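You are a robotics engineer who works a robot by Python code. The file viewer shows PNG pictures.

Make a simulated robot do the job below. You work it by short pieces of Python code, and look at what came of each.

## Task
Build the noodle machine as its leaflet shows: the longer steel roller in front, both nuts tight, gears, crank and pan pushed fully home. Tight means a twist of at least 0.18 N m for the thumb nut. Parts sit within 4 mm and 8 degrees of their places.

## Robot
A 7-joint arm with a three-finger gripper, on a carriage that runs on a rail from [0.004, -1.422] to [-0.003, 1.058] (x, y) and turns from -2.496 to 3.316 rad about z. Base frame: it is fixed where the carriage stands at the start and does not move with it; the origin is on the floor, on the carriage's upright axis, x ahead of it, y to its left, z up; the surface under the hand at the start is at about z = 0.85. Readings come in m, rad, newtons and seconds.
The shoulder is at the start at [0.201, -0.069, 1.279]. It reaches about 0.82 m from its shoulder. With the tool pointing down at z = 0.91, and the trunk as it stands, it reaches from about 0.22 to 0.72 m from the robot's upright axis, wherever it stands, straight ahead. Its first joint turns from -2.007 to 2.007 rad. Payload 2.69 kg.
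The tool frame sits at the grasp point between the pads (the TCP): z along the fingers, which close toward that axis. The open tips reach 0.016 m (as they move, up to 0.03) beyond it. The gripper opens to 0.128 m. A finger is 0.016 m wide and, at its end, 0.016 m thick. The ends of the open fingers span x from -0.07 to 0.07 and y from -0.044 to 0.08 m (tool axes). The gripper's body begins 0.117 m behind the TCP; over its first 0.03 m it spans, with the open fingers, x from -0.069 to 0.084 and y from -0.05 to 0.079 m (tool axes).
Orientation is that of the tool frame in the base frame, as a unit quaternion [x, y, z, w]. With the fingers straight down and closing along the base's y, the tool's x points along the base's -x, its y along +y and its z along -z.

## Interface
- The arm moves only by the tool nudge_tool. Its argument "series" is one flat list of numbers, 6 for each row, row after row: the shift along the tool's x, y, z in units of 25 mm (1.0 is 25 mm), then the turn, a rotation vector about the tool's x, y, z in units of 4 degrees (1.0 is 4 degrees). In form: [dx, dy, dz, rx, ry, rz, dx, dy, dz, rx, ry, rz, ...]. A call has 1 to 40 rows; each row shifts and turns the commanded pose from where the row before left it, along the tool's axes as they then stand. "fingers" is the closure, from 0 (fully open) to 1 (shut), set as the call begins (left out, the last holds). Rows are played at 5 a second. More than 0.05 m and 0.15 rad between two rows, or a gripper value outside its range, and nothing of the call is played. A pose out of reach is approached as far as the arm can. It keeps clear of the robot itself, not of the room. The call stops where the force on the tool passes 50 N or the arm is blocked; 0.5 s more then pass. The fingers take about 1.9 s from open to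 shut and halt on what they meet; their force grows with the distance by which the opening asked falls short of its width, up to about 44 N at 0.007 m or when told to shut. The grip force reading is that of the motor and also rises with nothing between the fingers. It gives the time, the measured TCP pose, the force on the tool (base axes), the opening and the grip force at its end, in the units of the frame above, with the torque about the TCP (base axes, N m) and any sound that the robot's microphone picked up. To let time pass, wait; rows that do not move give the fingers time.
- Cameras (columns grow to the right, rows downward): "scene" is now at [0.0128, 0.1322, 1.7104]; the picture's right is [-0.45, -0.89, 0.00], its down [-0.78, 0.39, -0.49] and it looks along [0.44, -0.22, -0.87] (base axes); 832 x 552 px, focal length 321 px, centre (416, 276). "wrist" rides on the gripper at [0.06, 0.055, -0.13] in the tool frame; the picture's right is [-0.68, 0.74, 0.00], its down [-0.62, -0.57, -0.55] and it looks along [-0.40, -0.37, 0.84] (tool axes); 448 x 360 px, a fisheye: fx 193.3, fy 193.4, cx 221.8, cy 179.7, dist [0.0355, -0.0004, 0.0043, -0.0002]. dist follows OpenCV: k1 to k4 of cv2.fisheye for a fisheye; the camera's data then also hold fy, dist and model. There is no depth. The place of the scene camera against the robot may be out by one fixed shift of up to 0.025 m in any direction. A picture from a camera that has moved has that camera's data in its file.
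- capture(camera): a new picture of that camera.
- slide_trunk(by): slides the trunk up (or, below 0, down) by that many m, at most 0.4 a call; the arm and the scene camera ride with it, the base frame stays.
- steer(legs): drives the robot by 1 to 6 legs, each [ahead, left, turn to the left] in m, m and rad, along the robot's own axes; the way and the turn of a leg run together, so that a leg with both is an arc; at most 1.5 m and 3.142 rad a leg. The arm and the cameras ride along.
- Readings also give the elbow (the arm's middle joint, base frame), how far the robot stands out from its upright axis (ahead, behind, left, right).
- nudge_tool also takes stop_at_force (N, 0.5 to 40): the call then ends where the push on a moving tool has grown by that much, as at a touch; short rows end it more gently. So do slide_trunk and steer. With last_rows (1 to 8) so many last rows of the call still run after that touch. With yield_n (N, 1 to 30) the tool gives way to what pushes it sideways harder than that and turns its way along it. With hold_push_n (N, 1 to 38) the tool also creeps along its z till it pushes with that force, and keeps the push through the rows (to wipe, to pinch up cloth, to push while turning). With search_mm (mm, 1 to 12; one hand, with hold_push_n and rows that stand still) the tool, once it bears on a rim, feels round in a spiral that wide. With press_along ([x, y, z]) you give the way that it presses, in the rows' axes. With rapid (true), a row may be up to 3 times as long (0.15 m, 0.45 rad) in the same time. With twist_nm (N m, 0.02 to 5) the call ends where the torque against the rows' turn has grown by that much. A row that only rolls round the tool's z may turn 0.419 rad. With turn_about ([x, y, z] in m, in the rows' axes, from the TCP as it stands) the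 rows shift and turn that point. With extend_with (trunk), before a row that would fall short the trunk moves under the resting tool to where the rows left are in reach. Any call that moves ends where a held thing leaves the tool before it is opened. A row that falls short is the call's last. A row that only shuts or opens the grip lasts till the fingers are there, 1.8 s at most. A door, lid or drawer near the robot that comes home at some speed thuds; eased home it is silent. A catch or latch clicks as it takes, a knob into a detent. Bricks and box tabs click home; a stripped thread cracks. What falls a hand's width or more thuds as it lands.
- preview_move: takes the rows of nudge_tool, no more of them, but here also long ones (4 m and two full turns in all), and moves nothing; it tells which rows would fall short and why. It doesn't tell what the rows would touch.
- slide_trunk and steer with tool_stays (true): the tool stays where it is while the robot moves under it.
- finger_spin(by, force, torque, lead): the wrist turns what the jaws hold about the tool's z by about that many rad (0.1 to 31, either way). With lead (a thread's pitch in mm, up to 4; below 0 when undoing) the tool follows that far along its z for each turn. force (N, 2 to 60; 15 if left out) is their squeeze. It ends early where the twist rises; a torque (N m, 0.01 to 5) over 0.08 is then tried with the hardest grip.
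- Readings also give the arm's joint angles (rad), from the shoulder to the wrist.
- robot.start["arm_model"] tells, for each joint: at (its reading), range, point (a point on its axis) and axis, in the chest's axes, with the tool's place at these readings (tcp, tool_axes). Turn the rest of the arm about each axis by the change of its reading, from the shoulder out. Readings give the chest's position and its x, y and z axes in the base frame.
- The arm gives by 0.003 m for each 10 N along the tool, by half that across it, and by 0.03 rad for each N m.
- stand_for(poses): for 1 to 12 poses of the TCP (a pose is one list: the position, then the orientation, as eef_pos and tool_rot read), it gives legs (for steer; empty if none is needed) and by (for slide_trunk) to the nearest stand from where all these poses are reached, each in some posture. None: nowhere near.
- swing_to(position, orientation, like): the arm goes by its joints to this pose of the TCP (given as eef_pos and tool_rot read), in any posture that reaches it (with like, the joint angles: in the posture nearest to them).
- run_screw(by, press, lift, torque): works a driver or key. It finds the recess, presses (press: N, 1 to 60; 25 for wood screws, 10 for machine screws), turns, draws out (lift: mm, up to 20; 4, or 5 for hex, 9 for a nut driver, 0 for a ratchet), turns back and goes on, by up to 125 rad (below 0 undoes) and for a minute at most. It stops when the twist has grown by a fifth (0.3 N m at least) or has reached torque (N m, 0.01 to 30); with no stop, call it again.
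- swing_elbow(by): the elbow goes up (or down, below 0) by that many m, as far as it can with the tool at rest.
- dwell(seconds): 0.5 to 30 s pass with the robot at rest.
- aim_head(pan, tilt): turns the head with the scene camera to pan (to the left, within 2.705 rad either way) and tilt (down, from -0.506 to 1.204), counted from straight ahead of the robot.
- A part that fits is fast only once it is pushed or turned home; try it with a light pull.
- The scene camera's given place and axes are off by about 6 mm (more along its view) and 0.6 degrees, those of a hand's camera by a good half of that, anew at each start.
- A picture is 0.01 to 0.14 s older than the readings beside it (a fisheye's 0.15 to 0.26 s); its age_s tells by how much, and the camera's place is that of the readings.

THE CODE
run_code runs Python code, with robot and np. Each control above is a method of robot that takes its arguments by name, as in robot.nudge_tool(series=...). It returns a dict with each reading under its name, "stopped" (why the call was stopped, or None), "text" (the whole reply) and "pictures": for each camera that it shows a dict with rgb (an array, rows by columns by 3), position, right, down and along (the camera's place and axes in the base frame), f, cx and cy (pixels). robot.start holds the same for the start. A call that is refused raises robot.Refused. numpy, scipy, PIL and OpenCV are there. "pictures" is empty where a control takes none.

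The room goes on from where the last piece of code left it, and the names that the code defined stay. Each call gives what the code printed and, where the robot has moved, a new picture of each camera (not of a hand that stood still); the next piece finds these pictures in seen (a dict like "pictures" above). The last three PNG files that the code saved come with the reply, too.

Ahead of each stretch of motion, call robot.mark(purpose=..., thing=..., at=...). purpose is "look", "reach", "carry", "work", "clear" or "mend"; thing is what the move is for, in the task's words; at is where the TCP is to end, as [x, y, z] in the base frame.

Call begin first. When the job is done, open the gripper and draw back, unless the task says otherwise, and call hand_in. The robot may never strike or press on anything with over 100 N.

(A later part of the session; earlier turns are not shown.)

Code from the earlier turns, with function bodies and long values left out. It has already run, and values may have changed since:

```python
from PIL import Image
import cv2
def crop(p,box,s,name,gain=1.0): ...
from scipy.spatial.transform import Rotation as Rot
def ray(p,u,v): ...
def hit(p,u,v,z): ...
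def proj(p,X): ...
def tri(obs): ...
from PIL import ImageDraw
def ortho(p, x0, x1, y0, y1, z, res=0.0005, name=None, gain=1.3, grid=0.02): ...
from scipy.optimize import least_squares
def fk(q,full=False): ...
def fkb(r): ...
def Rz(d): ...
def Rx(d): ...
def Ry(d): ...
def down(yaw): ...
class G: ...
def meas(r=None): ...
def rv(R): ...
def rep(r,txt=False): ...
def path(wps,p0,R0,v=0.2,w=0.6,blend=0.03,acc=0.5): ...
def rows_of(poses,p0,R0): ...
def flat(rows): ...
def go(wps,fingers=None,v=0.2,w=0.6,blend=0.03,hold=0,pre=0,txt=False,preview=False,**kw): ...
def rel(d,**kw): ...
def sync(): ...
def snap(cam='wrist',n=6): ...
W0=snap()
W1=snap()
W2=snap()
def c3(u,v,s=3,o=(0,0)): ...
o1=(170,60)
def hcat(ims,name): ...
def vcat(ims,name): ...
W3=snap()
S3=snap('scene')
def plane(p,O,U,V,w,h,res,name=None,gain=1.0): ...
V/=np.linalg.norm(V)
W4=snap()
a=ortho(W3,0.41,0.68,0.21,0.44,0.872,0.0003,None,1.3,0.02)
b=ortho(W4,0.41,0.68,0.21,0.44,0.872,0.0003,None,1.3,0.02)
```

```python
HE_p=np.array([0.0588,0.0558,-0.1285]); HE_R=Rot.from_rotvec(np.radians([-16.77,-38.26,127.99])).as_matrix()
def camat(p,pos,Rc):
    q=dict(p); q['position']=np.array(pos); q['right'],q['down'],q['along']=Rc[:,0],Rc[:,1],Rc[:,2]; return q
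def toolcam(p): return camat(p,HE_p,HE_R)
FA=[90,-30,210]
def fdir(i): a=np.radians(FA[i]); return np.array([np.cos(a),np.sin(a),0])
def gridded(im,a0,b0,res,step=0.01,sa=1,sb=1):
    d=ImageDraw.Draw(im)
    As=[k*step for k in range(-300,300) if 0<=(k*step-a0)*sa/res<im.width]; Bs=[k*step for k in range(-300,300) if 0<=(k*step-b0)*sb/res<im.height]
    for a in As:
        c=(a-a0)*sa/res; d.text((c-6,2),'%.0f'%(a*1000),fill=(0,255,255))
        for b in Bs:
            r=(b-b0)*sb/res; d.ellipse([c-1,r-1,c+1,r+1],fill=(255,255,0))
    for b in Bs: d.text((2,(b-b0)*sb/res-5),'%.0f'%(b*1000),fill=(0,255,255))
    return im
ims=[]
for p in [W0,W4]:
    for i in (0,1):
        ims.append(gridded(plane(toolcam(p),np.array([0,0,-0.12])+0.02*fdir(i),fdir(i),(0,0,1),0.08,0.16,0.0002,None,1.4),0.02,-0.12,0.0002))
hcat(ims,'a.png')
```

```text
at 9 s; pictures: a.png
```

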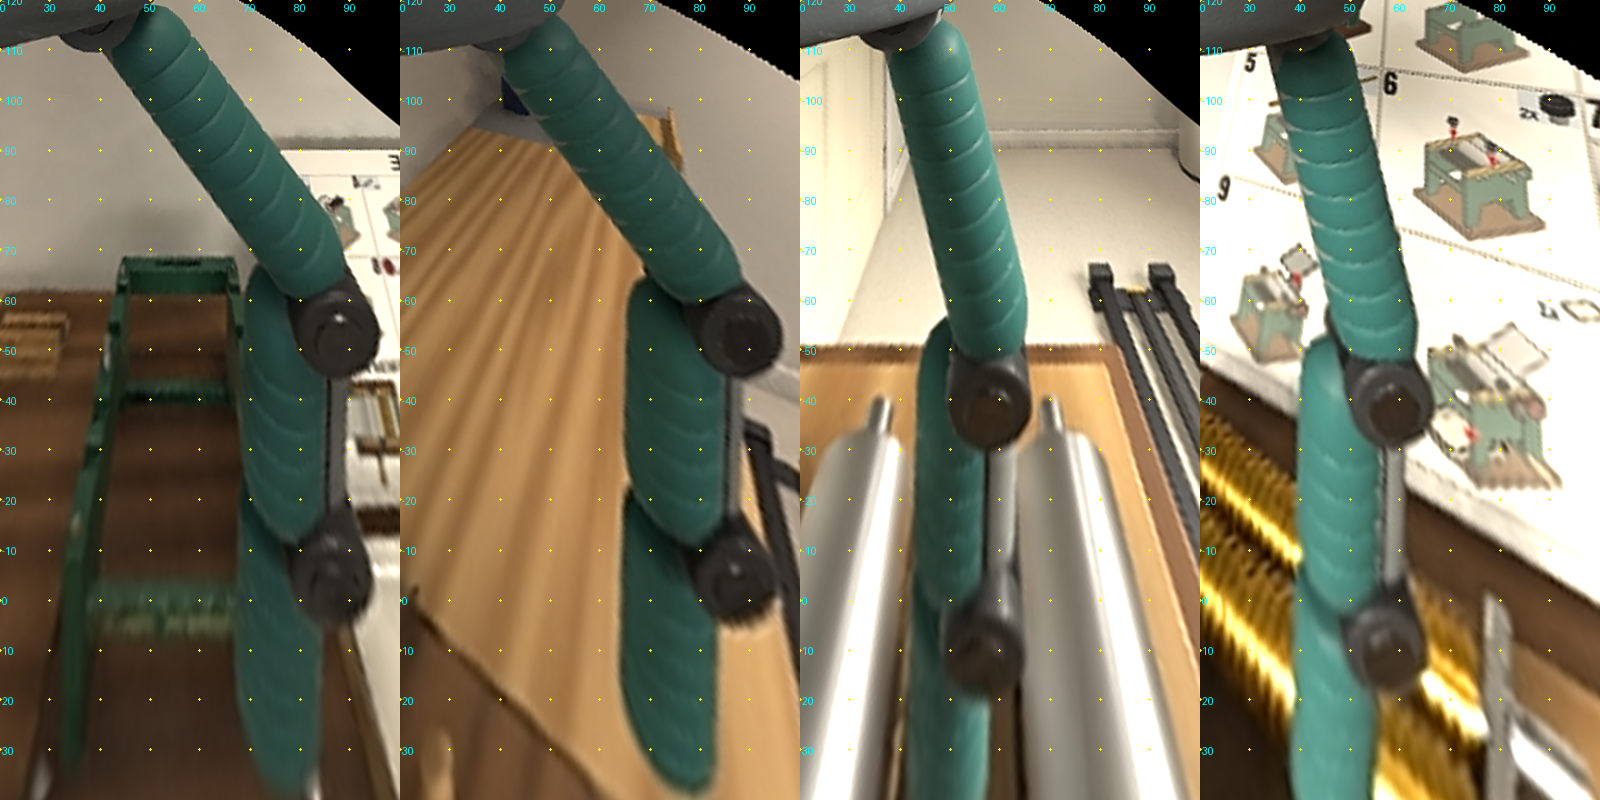

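```python
from scipy.ndimage import map_coordinates, gaussian_filter
def unit(v): v=np.asarray(v,float); return v/np.linalg.norm(v,axis=-1,keepdims=True)
# curves: each returns (points Nx3, tangents Nx3)
def seg(A,B,n=8,m=0.1):
    A,B=np.array(A,float),np.array(B,float); t=np.linspace(m,1-m,n)[:,None]; return A+(B-A)*t,np.tile(unit(B-A),(n,1))
def cyl(A,B,r,cam,side,n=8,m=0.1):
    A,B=np.array(A,float),np.array(B,float); a=unit(B-A); d=cam-A; d=d-a*(d@a); D=np.linalg.norm(d); d/=D; s=np.cross(a,d)*side
    o=r*(d*r/D+s*np.sqrt(1-(r/D)**2)); return seg(A+o,B+o,n,m)
def circ(C,U,V,r,a0=0,a1=360,n=16):
    t=np.radians(np.linspace(a0,a1,n,endpoint=(a1-a0)<359))[:,None]; U,V=np.array(U,float),np.array(V,float)
    return np.array(C)+r*(np.cos(t)*U+np.sin(t)*V),-np.sin(t)*U+np.cos(t)*V
def sph(C,r,cam,tow,a=85,n=9):
    d=cam-C; D=np.linalg.norm(d); d=d/D; U=unit(tow-d*(tow@d)); V=np.cross(d,U)
    return circ(C+d*r*r/D,U,V,r*np.sqrt(1-(r/D)**2),-a,a,n)
def cat(cs): return np.concatenate([c[0] for c in cs]),np.concatenate([c[1] for c in cs])
def findedges(p,X,T,k=2.5,chan=None):
    u=proj(p,X); t=unit(proj(p,X+T*1e-4)-u); n=np.stack([-t[:,1],t[:,0]],1)
    s=np.arange(-k-0.5,k+0.501,0.125); img=p['rgb'].astype(np.float32) if chan is None else (p['rgb'].astype(np.float32)@np.array(chan,np.float32))[...,None]
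    prof=0
    for o in (-1,-0.5,0,0.5,1):
        q=(u[:,None]+n[:,None]*s[None,:,None]+t[:,None]*o).astype(np.float32)
        prof=prof+cv2.remap(img,q[...,0],q[...,1],cv2.INTER_CUBIC).reshape(len(u),len(s),-1)/5
    g=np.linalg.norm(prof[:,8:]-prof[:,:-8],axis=-1); ss=s[4:-4]
    j=np.argmax(g*np.exp(-0.5*(ss/(1.5*k))**2),1); gm=g[np.arange(len(u)),j]
    w=np.clip(g-0.6*gm[:,None],0,None)*(np.abs(ss[None]-ss[j][:,None])<0.9); off=(w*ss).sum(1)/np.maximum(w.sum(1),1e-9)
    ok=(j>0)&(j<len(ss)-1)&(gm>3)&(u[:,0]>3)&(u[:,1]>3)&(u[:,0]<p['rgb'].shape[1]-4)&(u[:,1]<p['rgb'].shape[0]-4)
    if p.get('model')=='fisheye': ok&=np.hypot(u[:,0]-p['cx'],u[:,1]-p['cy'])<218
    return u+n*off[:,None],n,ok
def overlay(p,X,name=None,s=5,gain=1.5,box=None,E=None,pad=15):
    u=proj(p,X)
    if box is None: box=(max(0,int(u[:,0].min()-pad)),max(0,int(u[:,1].min()-pad)),min(p['rgb'].shape[1],int(u[:,0].max()+pad)),min(p['rgb'].shape[0],int(u[:,1].max()+pad)))
    im=Image.fromarray(np.clip(p['rgb']*float(gain),0,255).astype(np.uint8)).crop(box); im=im.resize((im.width*s,im.height*s),Image.BICUBIC); d=ImageDraw.Draw(im)
    for arr,col in ((E,(255,255,0)),(u,(255,0,255))):
        if arr is None: continue
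        for a,b in arr:
            a=(a+.5-box[0])*s;b=(b+.5-box[1])*s; d.ellipse([a-1.3,b-1.3,a+1.3,b+1.3],fill=col)
    if name: im.save(name)
    return im
def edgefit(model,x0,prior=None,ks=(4,2.5,1.5,1.5),chan=None,sig=0.3,extra=None,verbose=True):
    # model(x)-> list of (pic,X,T[,mask]); prior: sigmas about x0
    x=np.array(x0,float); x0=x.copy(); prior=np.array(prior,float)
    for k in ks:
        E=[]
        for m in model(x):
            e,n,ok=findedges(m[0],m[1],m[2],k,m[0].get('chan',chan))
            if len(m)>3 and m[3] is not None: ok=ok&(m[3](m[0],m[1]) if callable(m[3]) else m[3])
            E.append((e,n,ok))
        def res(z):
            xx=x0+z*prior
            r=np.concatenate([((proj(m[0],m[1])-e)*n).sum(1)[ok] for m,(e,n,ok) in zip(model(xx),E)])/sig
            r=np.sign(r)*np.sqrt(np.log1p(r*r/2)*2)
            return np.concatenate([r,z]+([extra(xx)] if extra else []))
        s=least_squares(res,(x-x0)/prior,diff_step=None,max_nfev=30); x=x0+s.x*prior
    sd=np.sqrt(np.diag(np.linalg.inv(s.jac.T@s.jac)))*prior
    if verbose: print('n',[int(e[2].sum()) for e in E],'med|r|',[round(float(np.median(np.abs(((proj(m[0],m[1])-e)*n).sum(1)[ok]))),2) if ok.any() else None for m,(e,n,ok) in zip(model(x),E)])
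    G.E=E
    return x,sd
def fing_curves(cam,rho,zc,r,lean=0):
    cs=[]
    for i in range(3):
        C=fdir(i)*rho+[0,0,zc]; a=unit(np.array([0,0,1.])-fdir(i)*lean)
        cs.append(sph(C,r,cam,a))
        for side in (1,-1): cs.append(cyl(C,C-a*0.012,r,cam,side,3))
    return cat(cs)
def m_he(x):
    hp=HE_p+x[:3]; hR=Rot.from_rotvec(x[3:6]).as_matrix()@HE_R; out=[]
    for p in [W0,W1,W2,W3,W4]:
        w=p['r']['gripper_width']; q=camat(p,hp,hR)
        out.append((q,*fing_curves(hp,w/2+0.008+x[9],x[6] if w>0.1 else x[7],x[8])))
    return out
x,sd=edgefit(m_he,[0,0,0,0,0,0,0.008,0.019,0.008,0],[.003]*3+[.006]*3+[.0005,.004,.0005,.0005],chan=(-1,0.5,0.5),ks=(6,4,2,1.5))
print(x*1000,sd*1000)
M=m_he(x)
vcat([overlay(M[i][0],M[i][1],E=G.E[i][0],s=5,box=(100,85,330,250)) for i in (3,4)],'a.png')
```

```text
n [44, 33, 45, 45, 45] med|r| [0.07, 0.13, 0.13, 0.14, 0.11]
[-2.1716 -2.8107 -6.7589 -0.236  11.714   0.1991  8.1567 20.9868  7.8024  0.2342] [0.3863 0.5968 0.6677 3.5532 2.0044 1.0171 0.4896 0.5457 0.0331 0.186 ]
at 9 s; pictures: a.png
```

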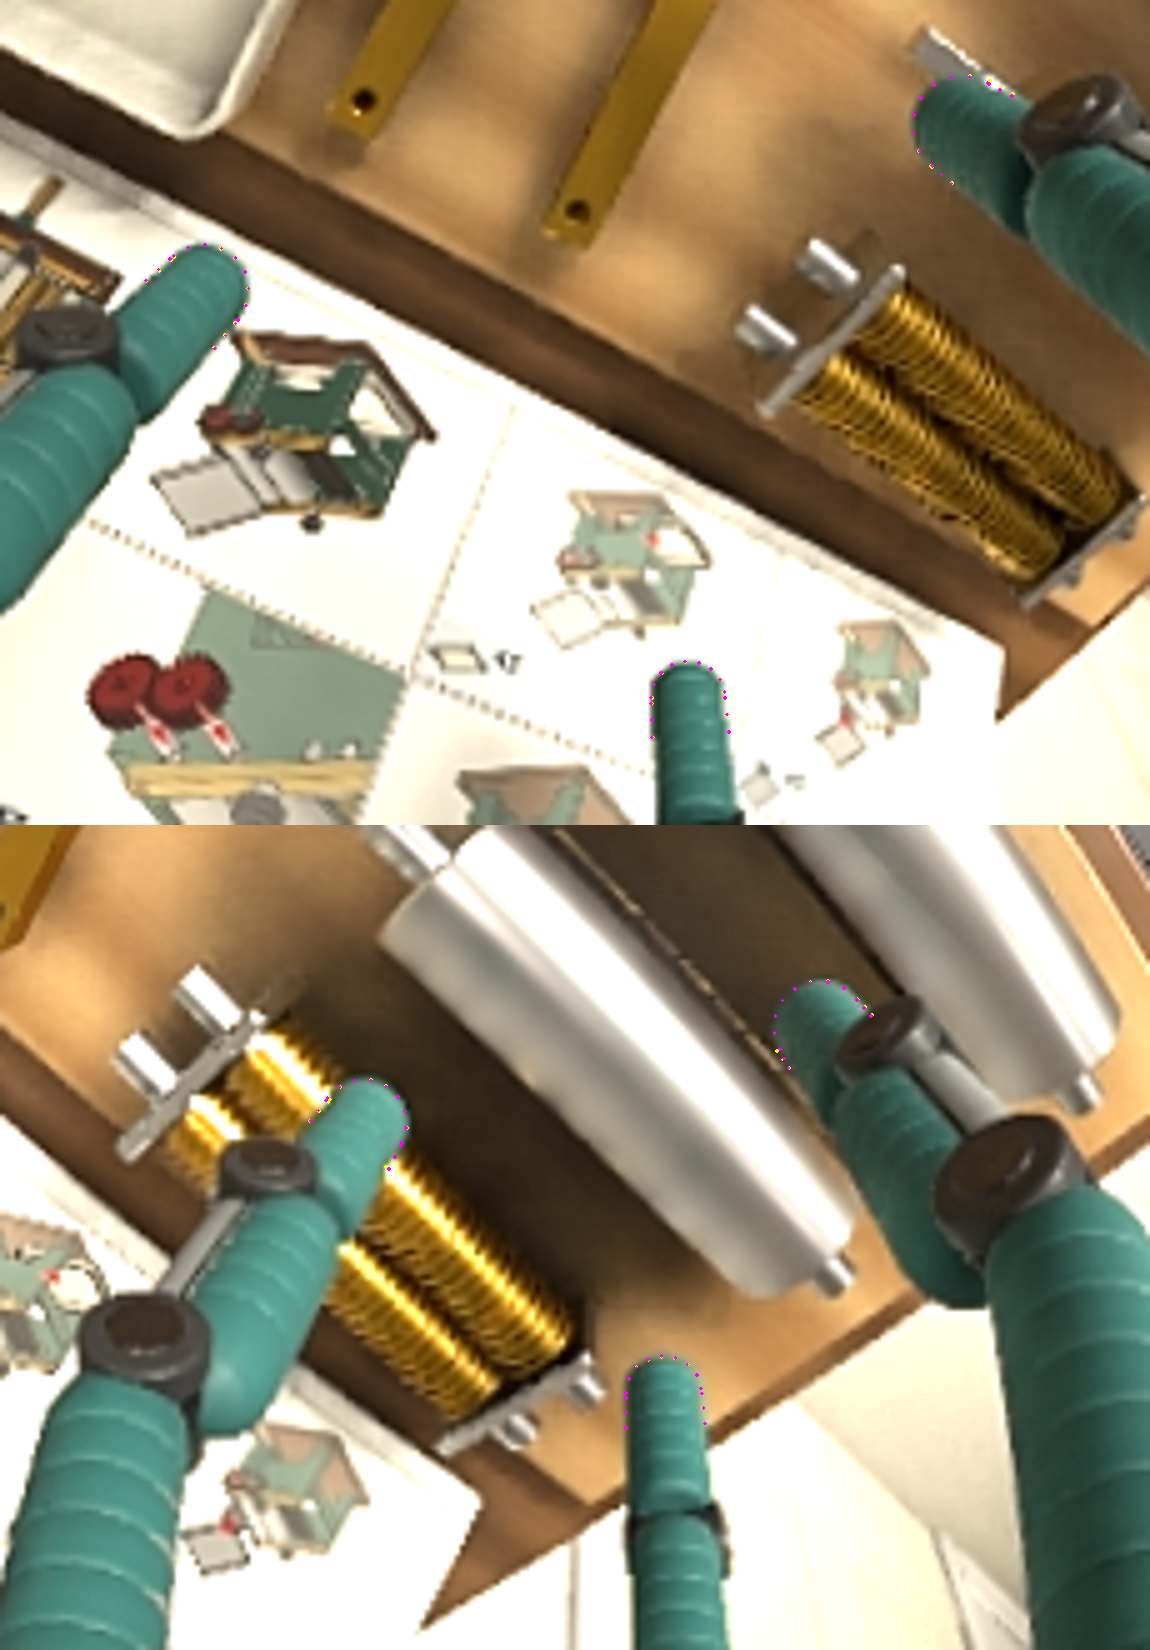

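```python
HE0_p,HE0_R=HE_p.copy(),HE_R.copy()
def best(r=None,p=None):
    r=r or G.r
    pe,Re=meas(r); pf,Rf=fkb(r); pf=pf+[0.001,0,0]; Rf=Rot.from_matrix(Rf).as_matrix()
    ps=[pf,pe];Rs=[Rf,Re];w=[0.55,0.22]
    if p is not None:
        Rc=Rot.from_matrix(np.array([p['right'],p['down'],p['along']]).T@HE0_R.T).as_matrix(); ps.append(p['position']-Rf@HE0_p);Rs.append(Rc);w.append(0.22)
    return np.average(ps,0,w),Rot.from_matrix(np.array(Rs)).mean().as_matrix()
def tipz(w):  # z of finger tip sphere centre
    return 0.022-0.066+np.sqrt(0.066**2-(w/2-0.0235)**2)
print([tipz(w) for w in (0.128,0.077,0.04,0.0)])
def fmask(p,dil=3):
    w=p['r']['gripper_width']; q=toolcam(p); m=np.zeros(p['rgb'].shape[:2],np.uint8); zc=tipz(w)
    for i in range(3):
        d=fdir(i); Z=np.array([0,0,1.])
        for A,B,r in [(d*(w/2+.008)+Z*zc,d*(w/2+.008)+Z*(zc-.068),.0085),(d*(w/2+.017)+Z*(zc-.028),d*(w/2+.018)+Z*(zc-.07),.011),(d*(w/2+.018)+Z*(zc-.07),d*.042+Z*-.115,.0095)]:
            for t in np.linspace(0,1,25):
                C=A+(B-A)*t; u=proj(q,C); cv2.circle(m,(int(u[0]),int(u[1])),int(205*r/np.linalg.norm(C-HE_p))+dil,1,-1)
    m[312:]=1; yy,xx=np.mgrid[:360,:448]; m[np.hypot(xx-221.8,yy-179.7)>218]=1
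    return m
HE_p=HE0_p+x[:3]; HE_R=Rot.from_rotvec(x[3:6]).as_matrix()@HE0_R
def cal(p):
    if 'tp' not in p: p['tp'],p['tR']=best(p['r'],p)
    if 'mask' not in p: p['mask']=fmask(p)
    return camat(p,p['tp']+p['tR']@HE_p,p['tR']@HE_R)
def vis(p,X):
    u=np.round(proj(p,X)).astype(int); ok=(u[...,0]>=2)&(u[...,0]<446)&(u[...,1]>=2)&(u[...,1]<358)
    return ok&(p['mask'][np.clip(u[...,1],0,359),np.clip(u[...,0],0,447)]==0)
def patch(p,X,U,V,h,res):
    a,b=np.meshgrid(np.arange(-h,h+1e-9,res),np.arange(-h,h+1e-9,res)); Q=X+a[...,None]*U+b[...,None]*V
    uv=proj(p,Q).astype(np.float32); return cv2.remap(p['rgb'].mean(2),uv[...,0],uv[...,1],cv2.INTER_CUBIC),vis(p,Q).all()
def match(pics,X,U,V,h=0.012,sr=0.006,res=0.0004,thr=0.8):
    X,U,V=map(lambda a:np.array(a,float),(X,U,V)); n=np.cross(U,V)
    c=[i for i,p in enumerate(pics) if patch(p,X,U,V,h,h/3)[1] and abs(unit(p['position']-X)@n)>0.4]
    if len(c)<2: return []
    c.sort(key=lambda i:np.linalg.norm(pics[i]['position']-X)); T=gaussian_filter(patch(pics[c[0]],X,U,V,h,res)[0],2)
    gy,gx=np.gradient(T); ev=np.linalg.eigvalsh([[np.mean(gx*gx),np.mean(gx*gy)],[np.mean(gx*gy),np.mean(gy*gy)]])
    if ev[0]<0.25 or ev[0]<0.12*ev[1]: return []
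    obs=[(c[0],proj(pics[c[0]],X))]
    for i in c[1:]:
        I=gaussian_filter(patch(pics[i],X,U,V,h+sr,res)[0],1.5); C=cv2.matchTemplate(I,T,cv2.TM_CCOEFF_NORMED); j,k=np.unravel_index(C.argmax(),C.shape)
        if C.max()<thr or min(j,k)==0 or j==C.shape[0]-1 or k==C.shape[1]-1: continue
        dj=0.5*(C[j-1,k]-C[j+1,k])/(C[j-1,k]-2*C[j,k]+C[j+1,k]); dk=0.5*(C[j,k-1]-C[j,k+1])/(C[j,k-1]-2*C[j,k]+C[j,k+1])
        obs.append((i,proj(pics[i],X+((k+dk)*res-sr)*U+((j+dj)*res-sr)*V)))
    return obs if len(obs)>1 else []
Ws=[W0,W1,W2,W3,W4]; C_=[cal(p) for p in Ws]
ex,ey,ez=np.eye(3)
a,_=tri([(C_[3],*c3(487,569)),(C_[4],*c3(128,467))]); b,_=tri([(C_[3],*c3(506,845)),(C_[4],*c3(67,735))]); print(a,b,_)
Vl=unit((b-a)*[1,0,1]); feats=[]
for s in np.arange(-0.06,0.23,0.022):
    for y in np.arange(0.02,0.42,0.022):
        X=a+Vl*s; X[1]=y; o=match(C_,X,ey,Vl)
        if o: feats.append(o)
nl=len(feats)
for p,uv,z in [(3,(626,139),.862),(3,(518,315),.862),(3,(739,203),.862),(3,(646,380),.862),(3,(839,24),.862),(2,(985,62),.875),(2,(1059,164),.875),(1,(790,171),.86),(1,(922,103),.86),(1,(685,228),.864),(1,(574,502),.864),(3,(205,52),.864),(3,(131,409),.864),(1,(701,37),.862)]:
    o=match(C_,hit(C_[p],*c3(*uv),z),ex,ey,h=0.008,thr=0.7)
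    if o: feats.append(o); print([i for i,u in o],tri([(C_[i],*u) for i,u in o]))
print(nl,len(feats))
```

```text
[np.float64(0.008112858298120626), np.float64(0.020272855856885645), np.float64(0.02190713163232034), np.float64(0.017674549045777387)]
[0.7187 0.1694 0.9178] [0.771  0.2203 1.0102] [array([0.1, 0.6]), array([ 0.1, -0.6])]
[3, 4] (array([0.623 , 0.1911, 0.8732]), [array([-0. ,  0.3]), array([ 0.1, -0.3])])
[2, 1] (array([0.4458, 0.1791, 0.8545]), [array([-0.2,  0.1]), array([ 0.2, -0.1])])
[2, 1] (array([ 0.419 , -0.0082,  0.8773]), [array([-0.,  0.]), array([ 0., -0.])])
[2, 1, 0] (array([0.4379, 0.0645, 0.8775]), [array([-0.3, -0.1]), array([0.1, 0.1]), array([ 0.1, -0.1])])
[1, 2, 0] (array([ 0.5193, -0.2034,  0.8565]), [array([-0.1,  0.1]), array([ 0.9, -0.1]), array([-0.2,  0.4])])
[1, 0] (array([ 0.4406, -0.1496,  0.8599]), [array([0.1, 0.2]), array([-0.1,  0. ])])
[1, 2, 0] (array([ 0.5777, -0.2469,  0.8615]), [array([-0.2,  0. ]), array([ 0.8, -0.3]), array([-0. ,  0.4])])
[1, 0] (array([ 0.7679, -0.2485,  0.8807]), [array([-0.1, -0.5]), array([0.3, 0.1])])
[1, 0] (array([ 0.4664, -0.2834,  0.8613]), [array([-0.1, -0.1]), array([ 0.1, -0. ])])
71 80
at 9 s; pictures: none, as the robot has not moved
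```

```python
# frame params: x0,y0,yaw,ztop,half spacing,thick, 10 x-edges, stud r, stud h
F0=np.array([0.677,-0.155,0,1.003,0.0715,0.014,-0.094,-0.059,-0.047,-0.034,-0.022,0.021,0.032,0.063,0.074,0.094,0.003,0.026])
FS=np.array([.005,.005,.01,.005,.002,.001]+[.0015]*10+[.0003,.003])
def frame_curves(f,cam,sides=(1,-1),blocks=range(5),stud=True):
    R=Rz(np.degrees(f[2])); O=np.array([f[0],f[1],f[3]]); cs=[]; W=lambda x,y,z=0:O+R@[x,y,z]
    for s in sides:
        yc=s*f[4]; h=f[5]/2
        for b in blocks:
            xa,xb=f[6+2*b],f[7+2*b]; n=max(2,int((F0[7+2*b]-F0[6+2*b])/0.005))
            if b<4:
                for yy in (yc-h,yc+h): cs.append(seg(W(xa,yy),W(xb,yy),n,0.2))
                cs.append(seg(W(xb,yc-h),W(xb,yc+h),3,0.25))
            cs.append(seg(W(xa,yc-h),W(xa,yc+h),3,0.25))
        if stud:
            for side in (1,-1): cs.append(cyl(W(0,yc,0.003),W(0,yc,f[17]-0.004),f[16],cam,side,5))
    return cat(cs)
def posed(p,x,k):
    hp=HE0_p+x[:3]; hR=Rot.from_rotvec(x[3:6]).as_matrix()@HE0_R; d=x[10+6*k:16+6*k]
    R=Rot.from_rotvec(d[3:]).as_matrix()@p['tR']; return camat(p,p['tp']+d[:3]+R@hp,R@hR)
def rays_cam(p,u): return ray(camat(p,[0,0,0],np.eye(3)),*u)
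fi=np.array([j for j,o in enumerate(feats) for _ in o]); fc=np.array([i for o in feats for i,u in o]); fu=np.array([u for o in feats for i,u in o]); fr=np.array([rays_cam(W0,u) for u in fu])
def feat_res(x,ret=False):
    cs=[posed(p,x,k) for k,p in enumerate(Ws)]; Rc=np.array([np.array([c['right'],c['down'],c['along']]).T for c in cs]); O=np.array([c['position'] for c in cs])
    d=np.einsum('nij,nj->ni',Rc[fc],fr); M=np.eye(3)-d[:,:,None]*d[:,None,:]; w=np.ones(len(d))
    for it in range(2):
        A=np.zeros((len(feats),3,3));b=np.zeros((len(feats),3)); np.add.at(A,fi,M*w[:,None,None]); np.add.at(b,fi,np.einsum('nij,nj->ni',M,O[fc])*w[:,None]); X=np.linalg.solve(A,b[...,None])[...,0]
        w=1/((X[fi]-O[fc])**2).sum(1)
    r=np.zeros((len(d),2))
    for k,c in enumerate(cs): r[fc==k]=proj(c,X[fi[fc==k]])-fu[fc==k]
    if ret: return X,r
    r=r.ravel()/0.25; return np.sign(r)*np.sqrt(np.log1p(r*r/2)*2)
def m_ba(x):
    hp=HE0_p+x[:3]; hR=Rot.from_rotvec(x[3:6]).as_matrix()@HE0_R; out=[]
    for p in [W0,W4]:
        w=p['r']['gripper_width']; q=camat(p,hp,hR); q['chan']=(-1,.5,.5)
        out.append((q,*fing_curves(hp,w/2+0.008+x[9],x[6] if w>0.1 else x[7],x[8])))
    for k in (1,2):
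        q=posed(Ws[k],x,k); out.append((q,*frame_curves(x[40:],q['position']),vis))
    return out
x0=np.concatenate([[-.001,-.002,-.004,0,0.005,0,0.009,0.021,0.008,0],np.zeros(30),F0])
pr=np.concatenate([[.003]*3+[.006]*3+[.0005,.004,.0005,.0005],([.0005]*3+[.0015]*3)*5,FS])
xb,sd=edgefit(m_ba,x0,pr,extra=feat_res,ks=(3,2,1.5,1.2))
print(xb[:10]*1000,sd[:10]*1000); print(xb[10:40].reshape(5,6)*1000); print(xb[40:]*1000,sd[40:]*1000)
X,r=feat_res(xb,True); print(np.median(np.abs(r)),X[nl:])
M=m_ba(xb); hcat([overlay(M[i][0],M[i][1],s=5,gain=2.2,pad=8) for i in (2,3)],'a.png')
```

```text
n [44, 45, 142, 154] med|r| [0.11, 0.12, 0.17, 0.14]
[-0.6314 -2.975  -5.1293 -0.0675  1.3737 -1.3609  9.0511 21.4891  7.8527  0.2025] [0.2373 0.2742 0.6626 1.2714 1.0619 0.7292 0.4875 0.5671 0.0463 0.1886]
[[ 0.0799  0.3744 -0.1618  0.3522 -0.1901 -0.4763]
 [ 0.4013  0.1997  0.4275  1.2989 -1.8096  1.3817]
 [-0.3127 -1.1349 -0.6939  0.9485  0.3021 -1.9255]
 [-0.1586  0.5562 -0.1572  0.1261  0.3472  0.8925]
 [-0.015  -0.0139  0.5645 -0.4819 -0.889  -0.1057]]
[ 677.5201 -153.1535    4.1901 1005.0961   71.1349   14.0839  -92.8269  -58.5919  -45.0126  -33.703   -20.0798   21.8973   34.8053   63.8625
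   75.9978   94.        1.5037   26.0076] [0.5243 0.337  1.128  0.9941 0.224  0.0844 0.3461 0.2644 0.2359 0.2188 0.203  0.2356 0.2403 0.3379 0.3513 1.5    0.0801 3.    ]
0.029186800217033237 [[ 0.6228  0.1925  0.8726]
 [ 0.4488  0.1746  0.862 ]
 [ 0.4217 -0.0087  0.8804]
 [ 0.441   0.0622  0.883 ]
 [ 0.5218 -0.2018  0.8606]
 [ 0.4442 -0.1494  0.8646]
 [ 0.5793 -0.2444  0.8656]
 [ 0.7622 -0.2459  0.8951]
 [ 0.4702 -0.281   0.8659]]
at 9 s; pictures: a.png
```

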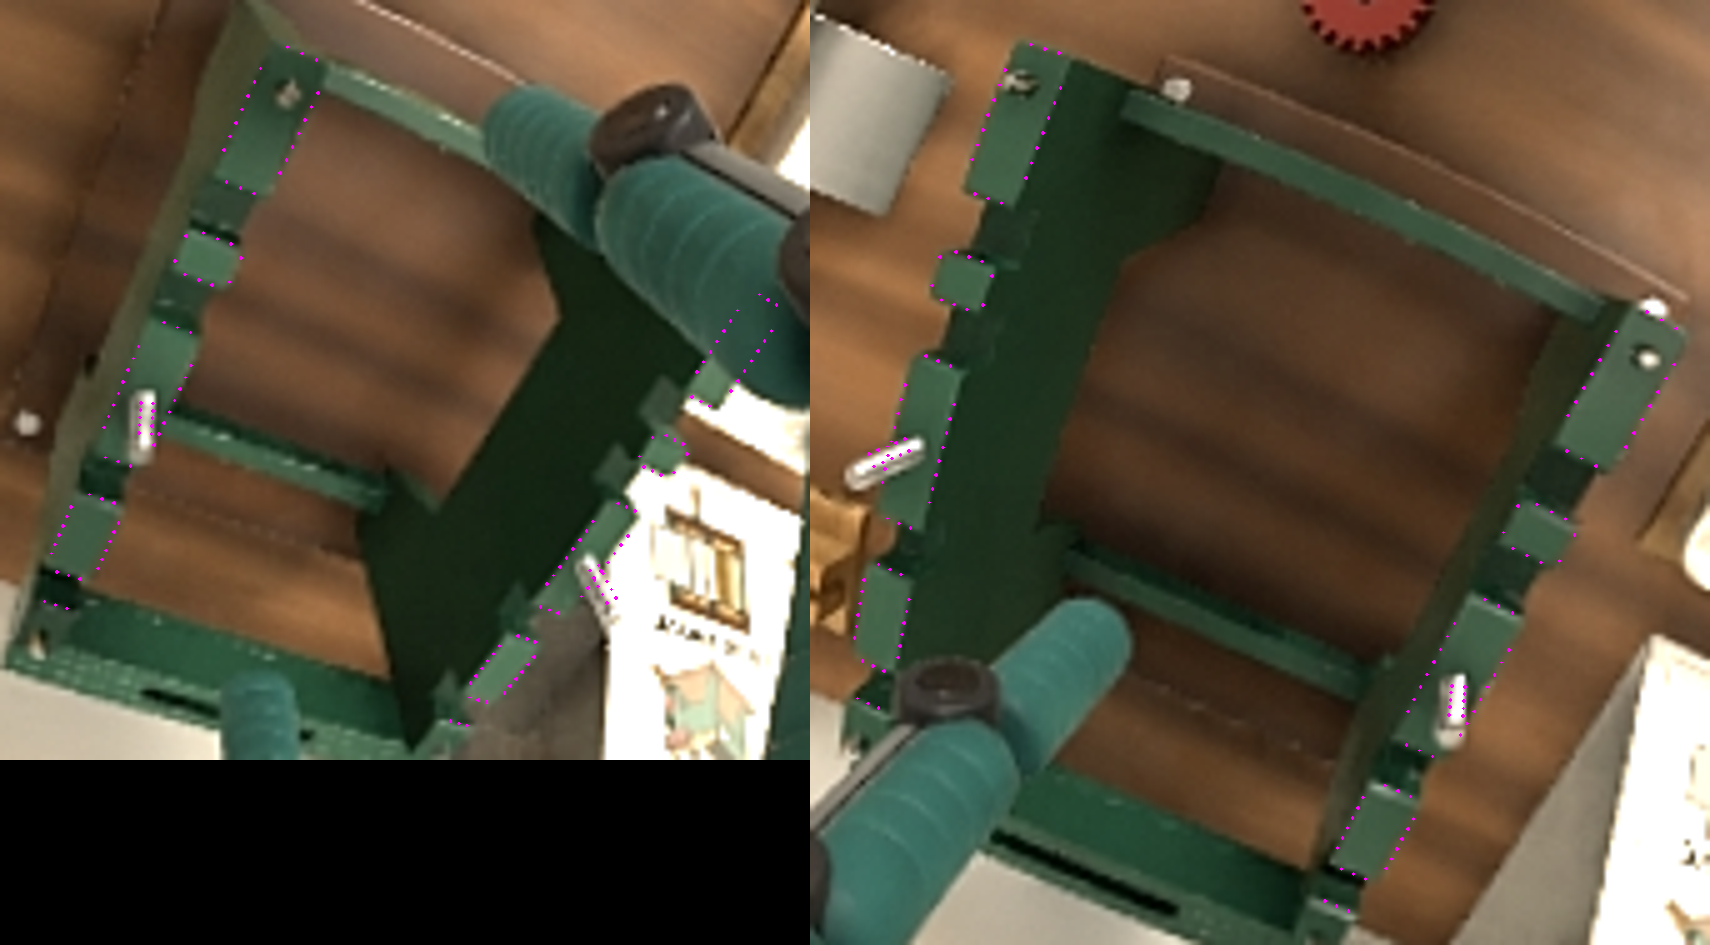

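```python
def m_ba(x):
    hp=HE0_p+x[:3]; hR=Rot.from_rotvec(x[3:6]).as_matrix()@HE0_R; out=[]
    for p in [W0,W4]:
        w=p['r']['gripper_width']; q=camat(p,hp,hR); q['chan']=(-1,.5,.5)
        out.append((q,*fing_curves(hp,w/2+0.008+x[9],x[6] if w>0.1 else x[7],x[8])))
    for k in (1,2):
        q=posed(Ws[k],x,k); out.append((q,*frame_curves(x[40:],q['position'],stud=False),vis))
    return out
x0[40:]=xb[40:]; x0[56]=0.003
xb,sd=edgefit(m_ba,x0,pr,extra=feat_res,ks=(2,1.5,1.2))
print(xb[:10]*1000); print(xb[10:40].reshape(5,6)*1000); print(xb[40:]*1000)
HE_p=HE0_p+xb[:3]; HE_R=Rot.from_rotvec(xb[3:6]).as_matrix()@HE0_R; FR=xb[40:].copy()
for k,p in enumerate(Ws):
    d=xb[10+6*k:16+6*k]; p['tp0'],p['tR0']=p['tp'],p['tR']; p['tp']=p['tp']+d[:3]; p['tR']=Rot.from_rotvec(d[3:]).as_matrix()@p['tR']
C_=[cal(p) for p in Ws]
def roller_curves(C,a,cam,R=0.0205,L=0.122,sq=0.037,jr=0.005,far=True):
    # a: unit axis toward square end
    a=unit(a); cs=[]; d=cam-C; U=unit(d-a*(d@a)); V=np.cross(a,U)
    for side in (1,-1):
        cs.append(cyl(C-a*L/2,C+a*L/2,R,cam,side,14,0.04)); cs.append(cyl(C+a*(L/2+0.006),C+a*(L/2+0.017),jr,cam,side,3))
    cs.append(circ(C+a*L/2,U,V,R,-70,-25,4)); cs.append(circ(C+a*L/2,U,V,R,25,70,4))
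    if far: cs.append(circ(C-a*L/2,U,V,R,-70,-25,4)); cs.append(circ(C-a*L/2,U,V,R,25,70,4))
    E=C+a*(L/2+sq); cs.append(seg(E-V*0.003,E+V*0.003,2))
    return cat(cs)
def m_r(x):
    out=[]
    for c,j in ((C_[4],0),(C_[4],1),(C_[3],1)):
        out.append((c,*roller_curves(np.array([x[3*j],x[3*j+1],x[6]]),[x[3*j+2],-1,0],c['position'],x[7],x[8],x[9+j]),vis))
    return out
xr,sd=edgefit(m_r,[0.535,0.333,0,0.456,0.333,0,0.877,0.0205,0.122,0.037,0.055],[.003,.003,.02]*2+[.004,.001,.003,.003,.003],ks=(3,2,1.5))
print(xr*1000,sd*1000)
M=m_r(xr); hcat([overlay(C_[4],np.concatenate([M[0][1],M[1][1]]),s=5,gain=1.1),overlay(C_[3],M[2][1],s=5,gain=1.1)],'a.png')
```

```text
n [44, 45, 122, 132] med|r| [0.09, 0.13, 0.16, 0.13]
[-0.6565 -2.8737 -5.1514  0.4425  1.5622 -1.296   9.0328 21.4891  7.8502  0.2175]
[[ 0.1186  0.3976 -0.124   0.5242 -0.481  -0.3877]
 [ 0.3222  0.2165  0.4508  1.3139 -2.0702  1.3242]
 [-0.2687 -1.085  -0.5995  0.3271  0.3242 -1.8638]
 [-0.143   0.493  -0.2001  0.1496  0.3837  0.957 ]
 [-0.0293 -0.0209  0.4714 -0.4867 -0.7407 -0.0763]]
[ 677.5472 -153.2775    3.3012 1005.2319   71.1422   14.0831  -92.7776  -58.6055  -45.0378  -33.7339  -20.0667   21.9572   34.7923   63.8447
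   75.9785   94.        3.       26.0076]
n [39, 37, 37] med|r| [0.2, 0.55, 0.25]
[534.8524 332.2588  -1.9407 458.1307 331.3782  -0.0067 884.0127  22.1059 117.8567  36.721   54.1078] [0.122  0.1872 2.5196 0.1328 0.2182 2.0988 0.4337 0.0816 0.3428 0.3824 0.2657]
at 9 s; pictures: a.png
```

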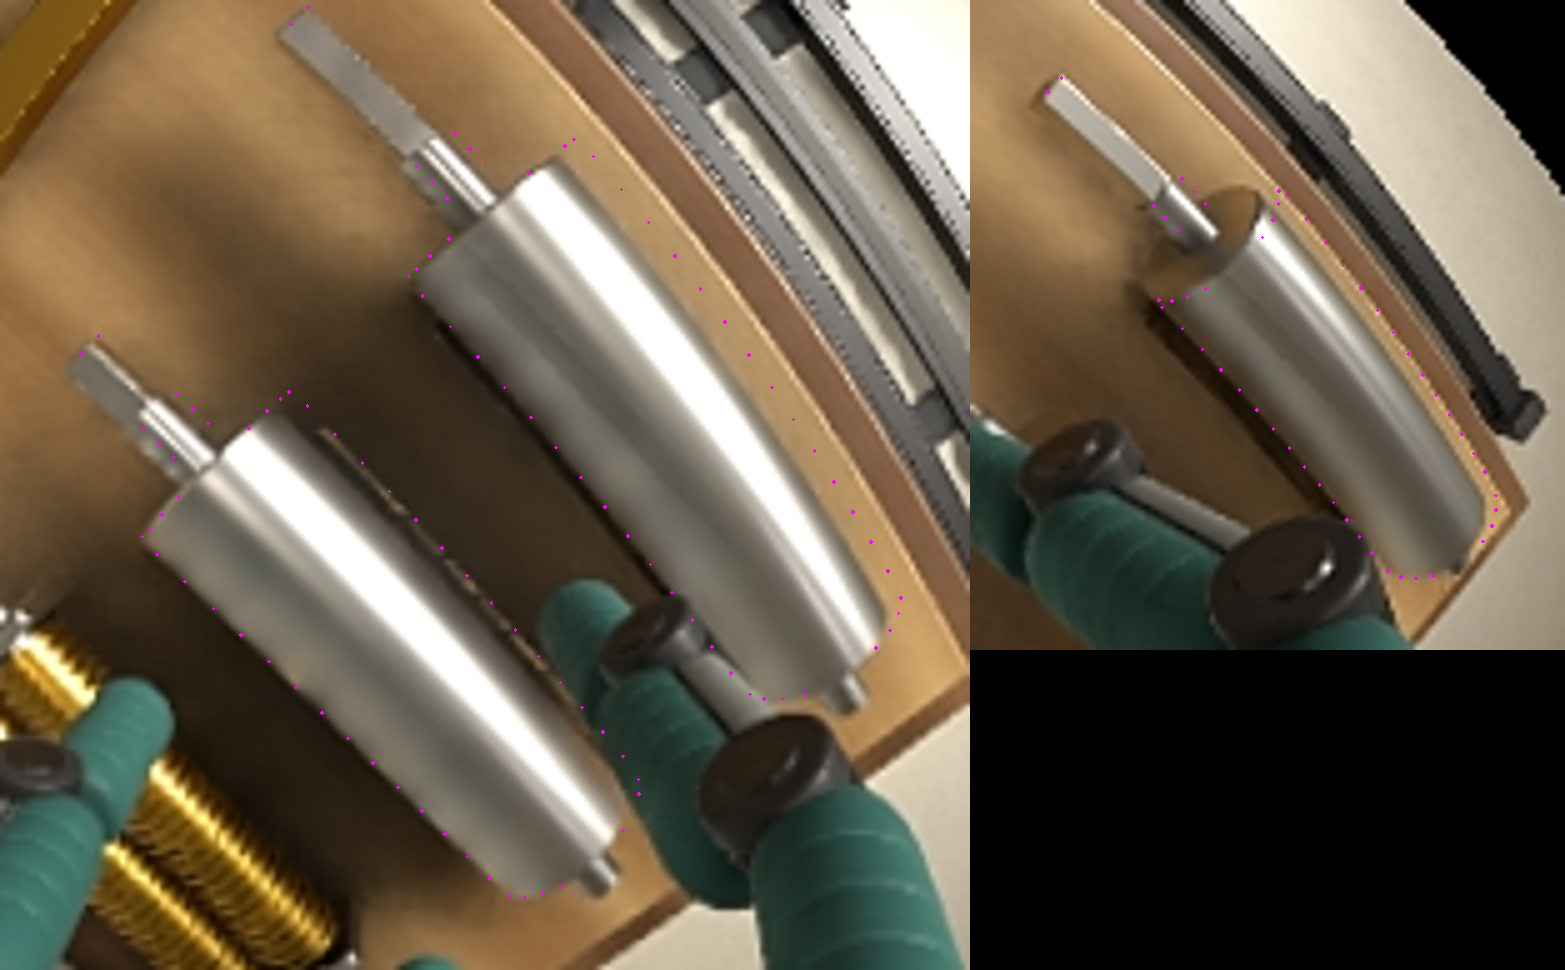

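```python
xr,sd=edgefit(m_r,[0.5375,0.333,0,0.4612,0.333,0,0.880,0.020,0.120,0.037,0.055],[.003,.003,.02]*2+[.004,.001,.003,.003,.003],ks=(2,1.5,1.2),chan=(-0.3,0,1))
print(xr*1000,sd*1000)
M=m_r(xr); hcat([overlay(C_[4],np.concatenate([M[0][1],M[1][1]]),s=5,gain=1.1),overlay(C_[3],M[2][1],s=5,gain=1.1)],'a.png')
for n,a,b in [('strap1 mid',(626,139),(305,52)),('strap1 end',(518,315),(197,223)),('strap2 mid',(739,203),(396,123)),('strap2 end',(646,380),(294,306)),('mat corner',(1203,346),(1030,400)),('table corner',(1217,349),(1044,405))]:
    print(n,tri([(C_[3],*c3(*a)),(C_[4],*c3(*b))]))
```

```text
n [36, 33, 44] med|r| [0.13, 0.16, 0.32]
[538.6616 333.3996   1.038  461.4597 333.4491  -6.43   882.6647  18.7968 120.5205  36.9388  54.9142] [0.1272 0.1757 1.894  0.1094 0.1801 1.668  0.3385 0.085  0.2932 0.2751 0.2265]
strap1 mid (array([0.5408, 0.1325, 0.8735]), [array([ 0. , -0.1]), array([-0. ,  0.1])])
strap1 end (array([0.625 , 0.1308, 0.8749]), [array([ 0., -0.]), array([-0.,  0.])])
strap2 mid (array([0.5387, 0.1833, 0.8727]), [array([-0.,  0.]), array([ 0., -0.])])
strap2 end (array([0.6228, 0.1924, 0.8735]), [array([-0. ,  0.3]), array([ 0.1, -0.3])])
mat corner (array([0.4113, 0.4551, 0.8431]), [array([-0.2,  0.9]), array([ 0.5, -1. ])])
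table corner (array([0.4096, 0.4542, 0.8546]), [array([-0.2,  0.9]), array([ 0.5, -1. ])])
at 9 s; pictures: a.png
```

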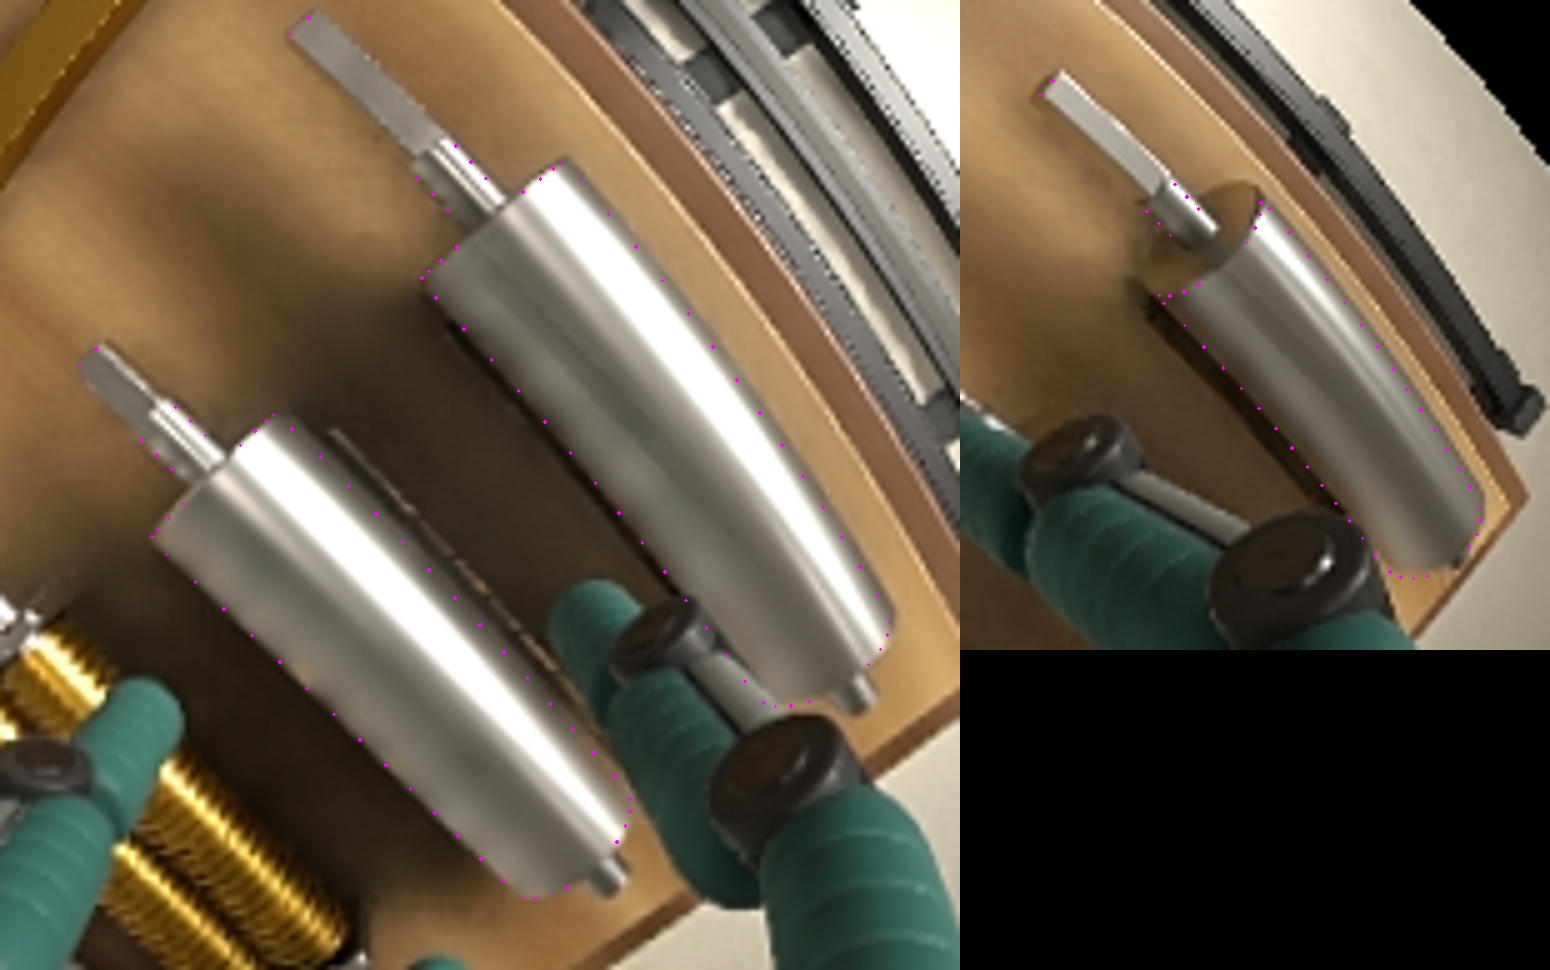

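```python
robot.mark(purpose='reach',thing='shorter steel roller',at=[0.5473,0.3335,0.897])
go([((0.5473,0.3335,0.897),down(90))],v=0.08)
def grip(f,n=1,**kw):
    return rep(robot.nudge_tool(series=[0.]*6*n,fingers=float(f),**kw))
grip(1.0,2)
W5=snap()
crop(W5,(0,0,448,360),3,'a.png',1.2)
```

```text
t=10.4 pos [0.5473 0.3355 0.8973] fk [0.5463 0.3347 0.8977] cmd [0.5473 0.3335 0.897 ] dR [-0.   -0.16 -0.24] F [-0.1, 0.9, 0.5] T [0.0, 0.01, 0.01] w 0.0771 ff 0.0 stop None
   extra {"joints allow a turn about the tool's z of": [4.189, -1.92]}
t=11.5 pos [0.5469 0.3353 0.8973] fk [0.5459 0.3346 0.8975] cmd [0.5473 0.3335 0.897 ] dR [0. 0. 0.] F [-2.6, 1.4, -0.3] T [0.03, 0.04, 0.05] w 0.0578 ff 40.1 stop None
   extra {'mean force': [-0.83, 0.23, 0.41], "joints allow a turn about the tool's z of": [4.189, -1.92]}
pic 8 wrist
at 12 s; pictures: scene, wrist, a.png
```

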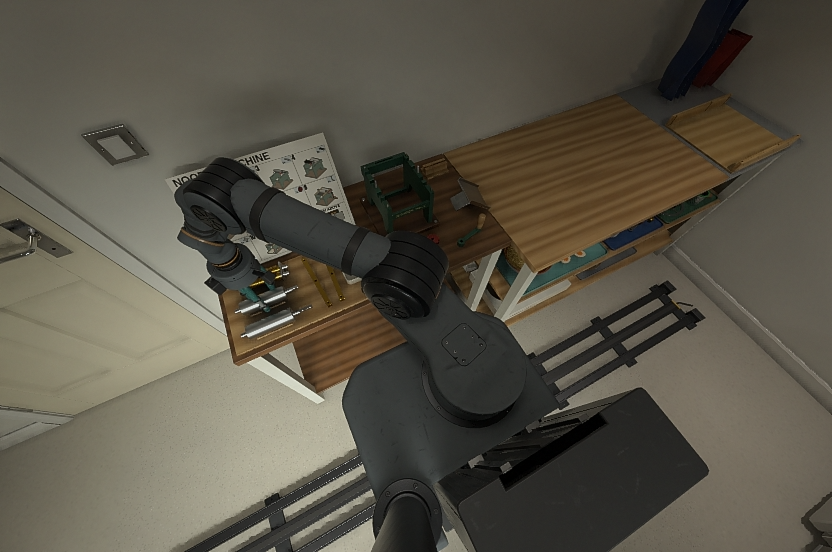

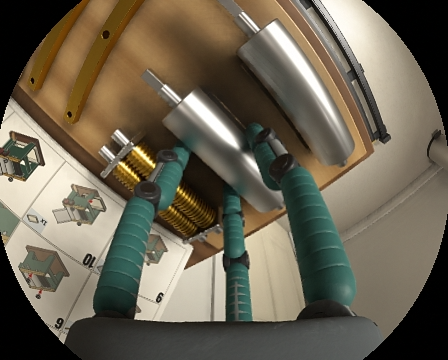

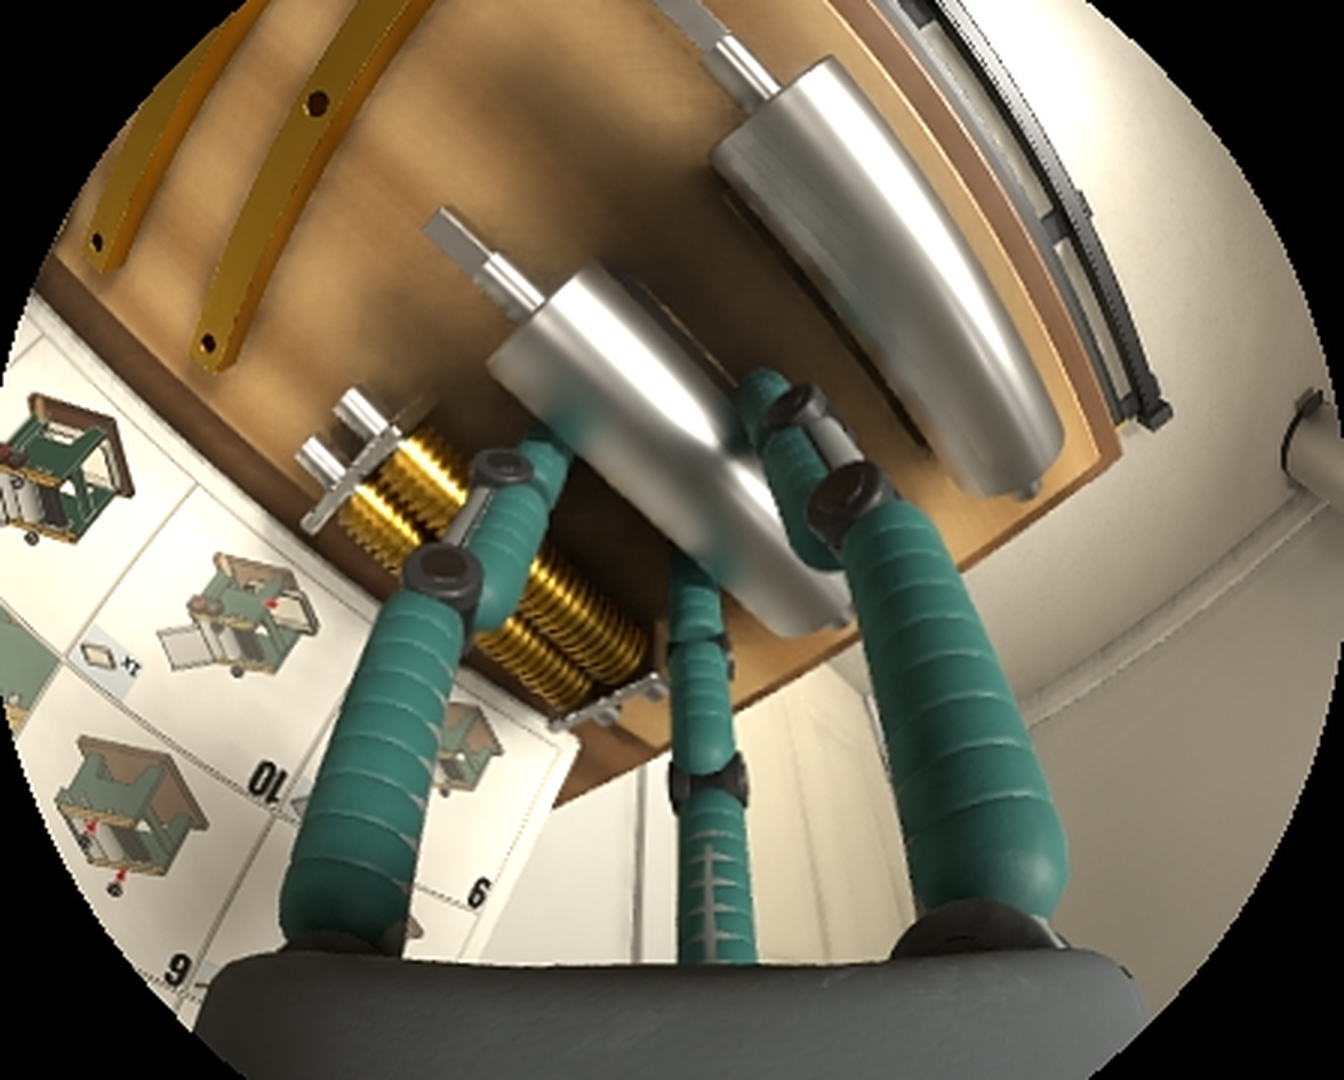

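```python
C5=cal(W5)
a=ortho(C_[4],0.505,0.57,0.225,0.42,0.883,0.00014,None,1.5,0.01);b=ortho(C5,0.505,0.57,0.225,0.42,0.883,0.00014,None,1.5,0.01)
vcat([a,b],'a.png')
def sidev(p,x0,x1,z0,z1,y,res,gain=2.5,name=None):
    im=gridded(plane(p,(x0,y,z1),(1,0,0),(0,0,-1),x1-x0,z1-z0,res,None,gain),x0,z1,res,0.01,1,-1)
    if name: im.save(name)
    return im
a=sidev(C_[1],0.58,0.80,0.97,1.04,-0.0892,0.00015,3.5); b=sidev(C_[2],0.58,0.80,0.97,1.04,-0.2174,0.00015,4)
vcat([a,b],'b.png')
a=ortho(C_[1],0.735,0.805,-0.24,-0.065,0.996,0.00013,None,3,0.01);b=ortho(C_[2],0.735,0.805,-0.24,-0.065,0.996,0.00013,None,3,0.01)
vcat([a,b],'c.png'); print(C5['position'],C_[4]['position'],W5['tp'])
```

```text
[0.4941 0.2766 1.031 ] [0.491  0.277  1.0899] [0.547  0.3347 0.8973]
at 12 s; pictures: a.png, b.png, c.png
```

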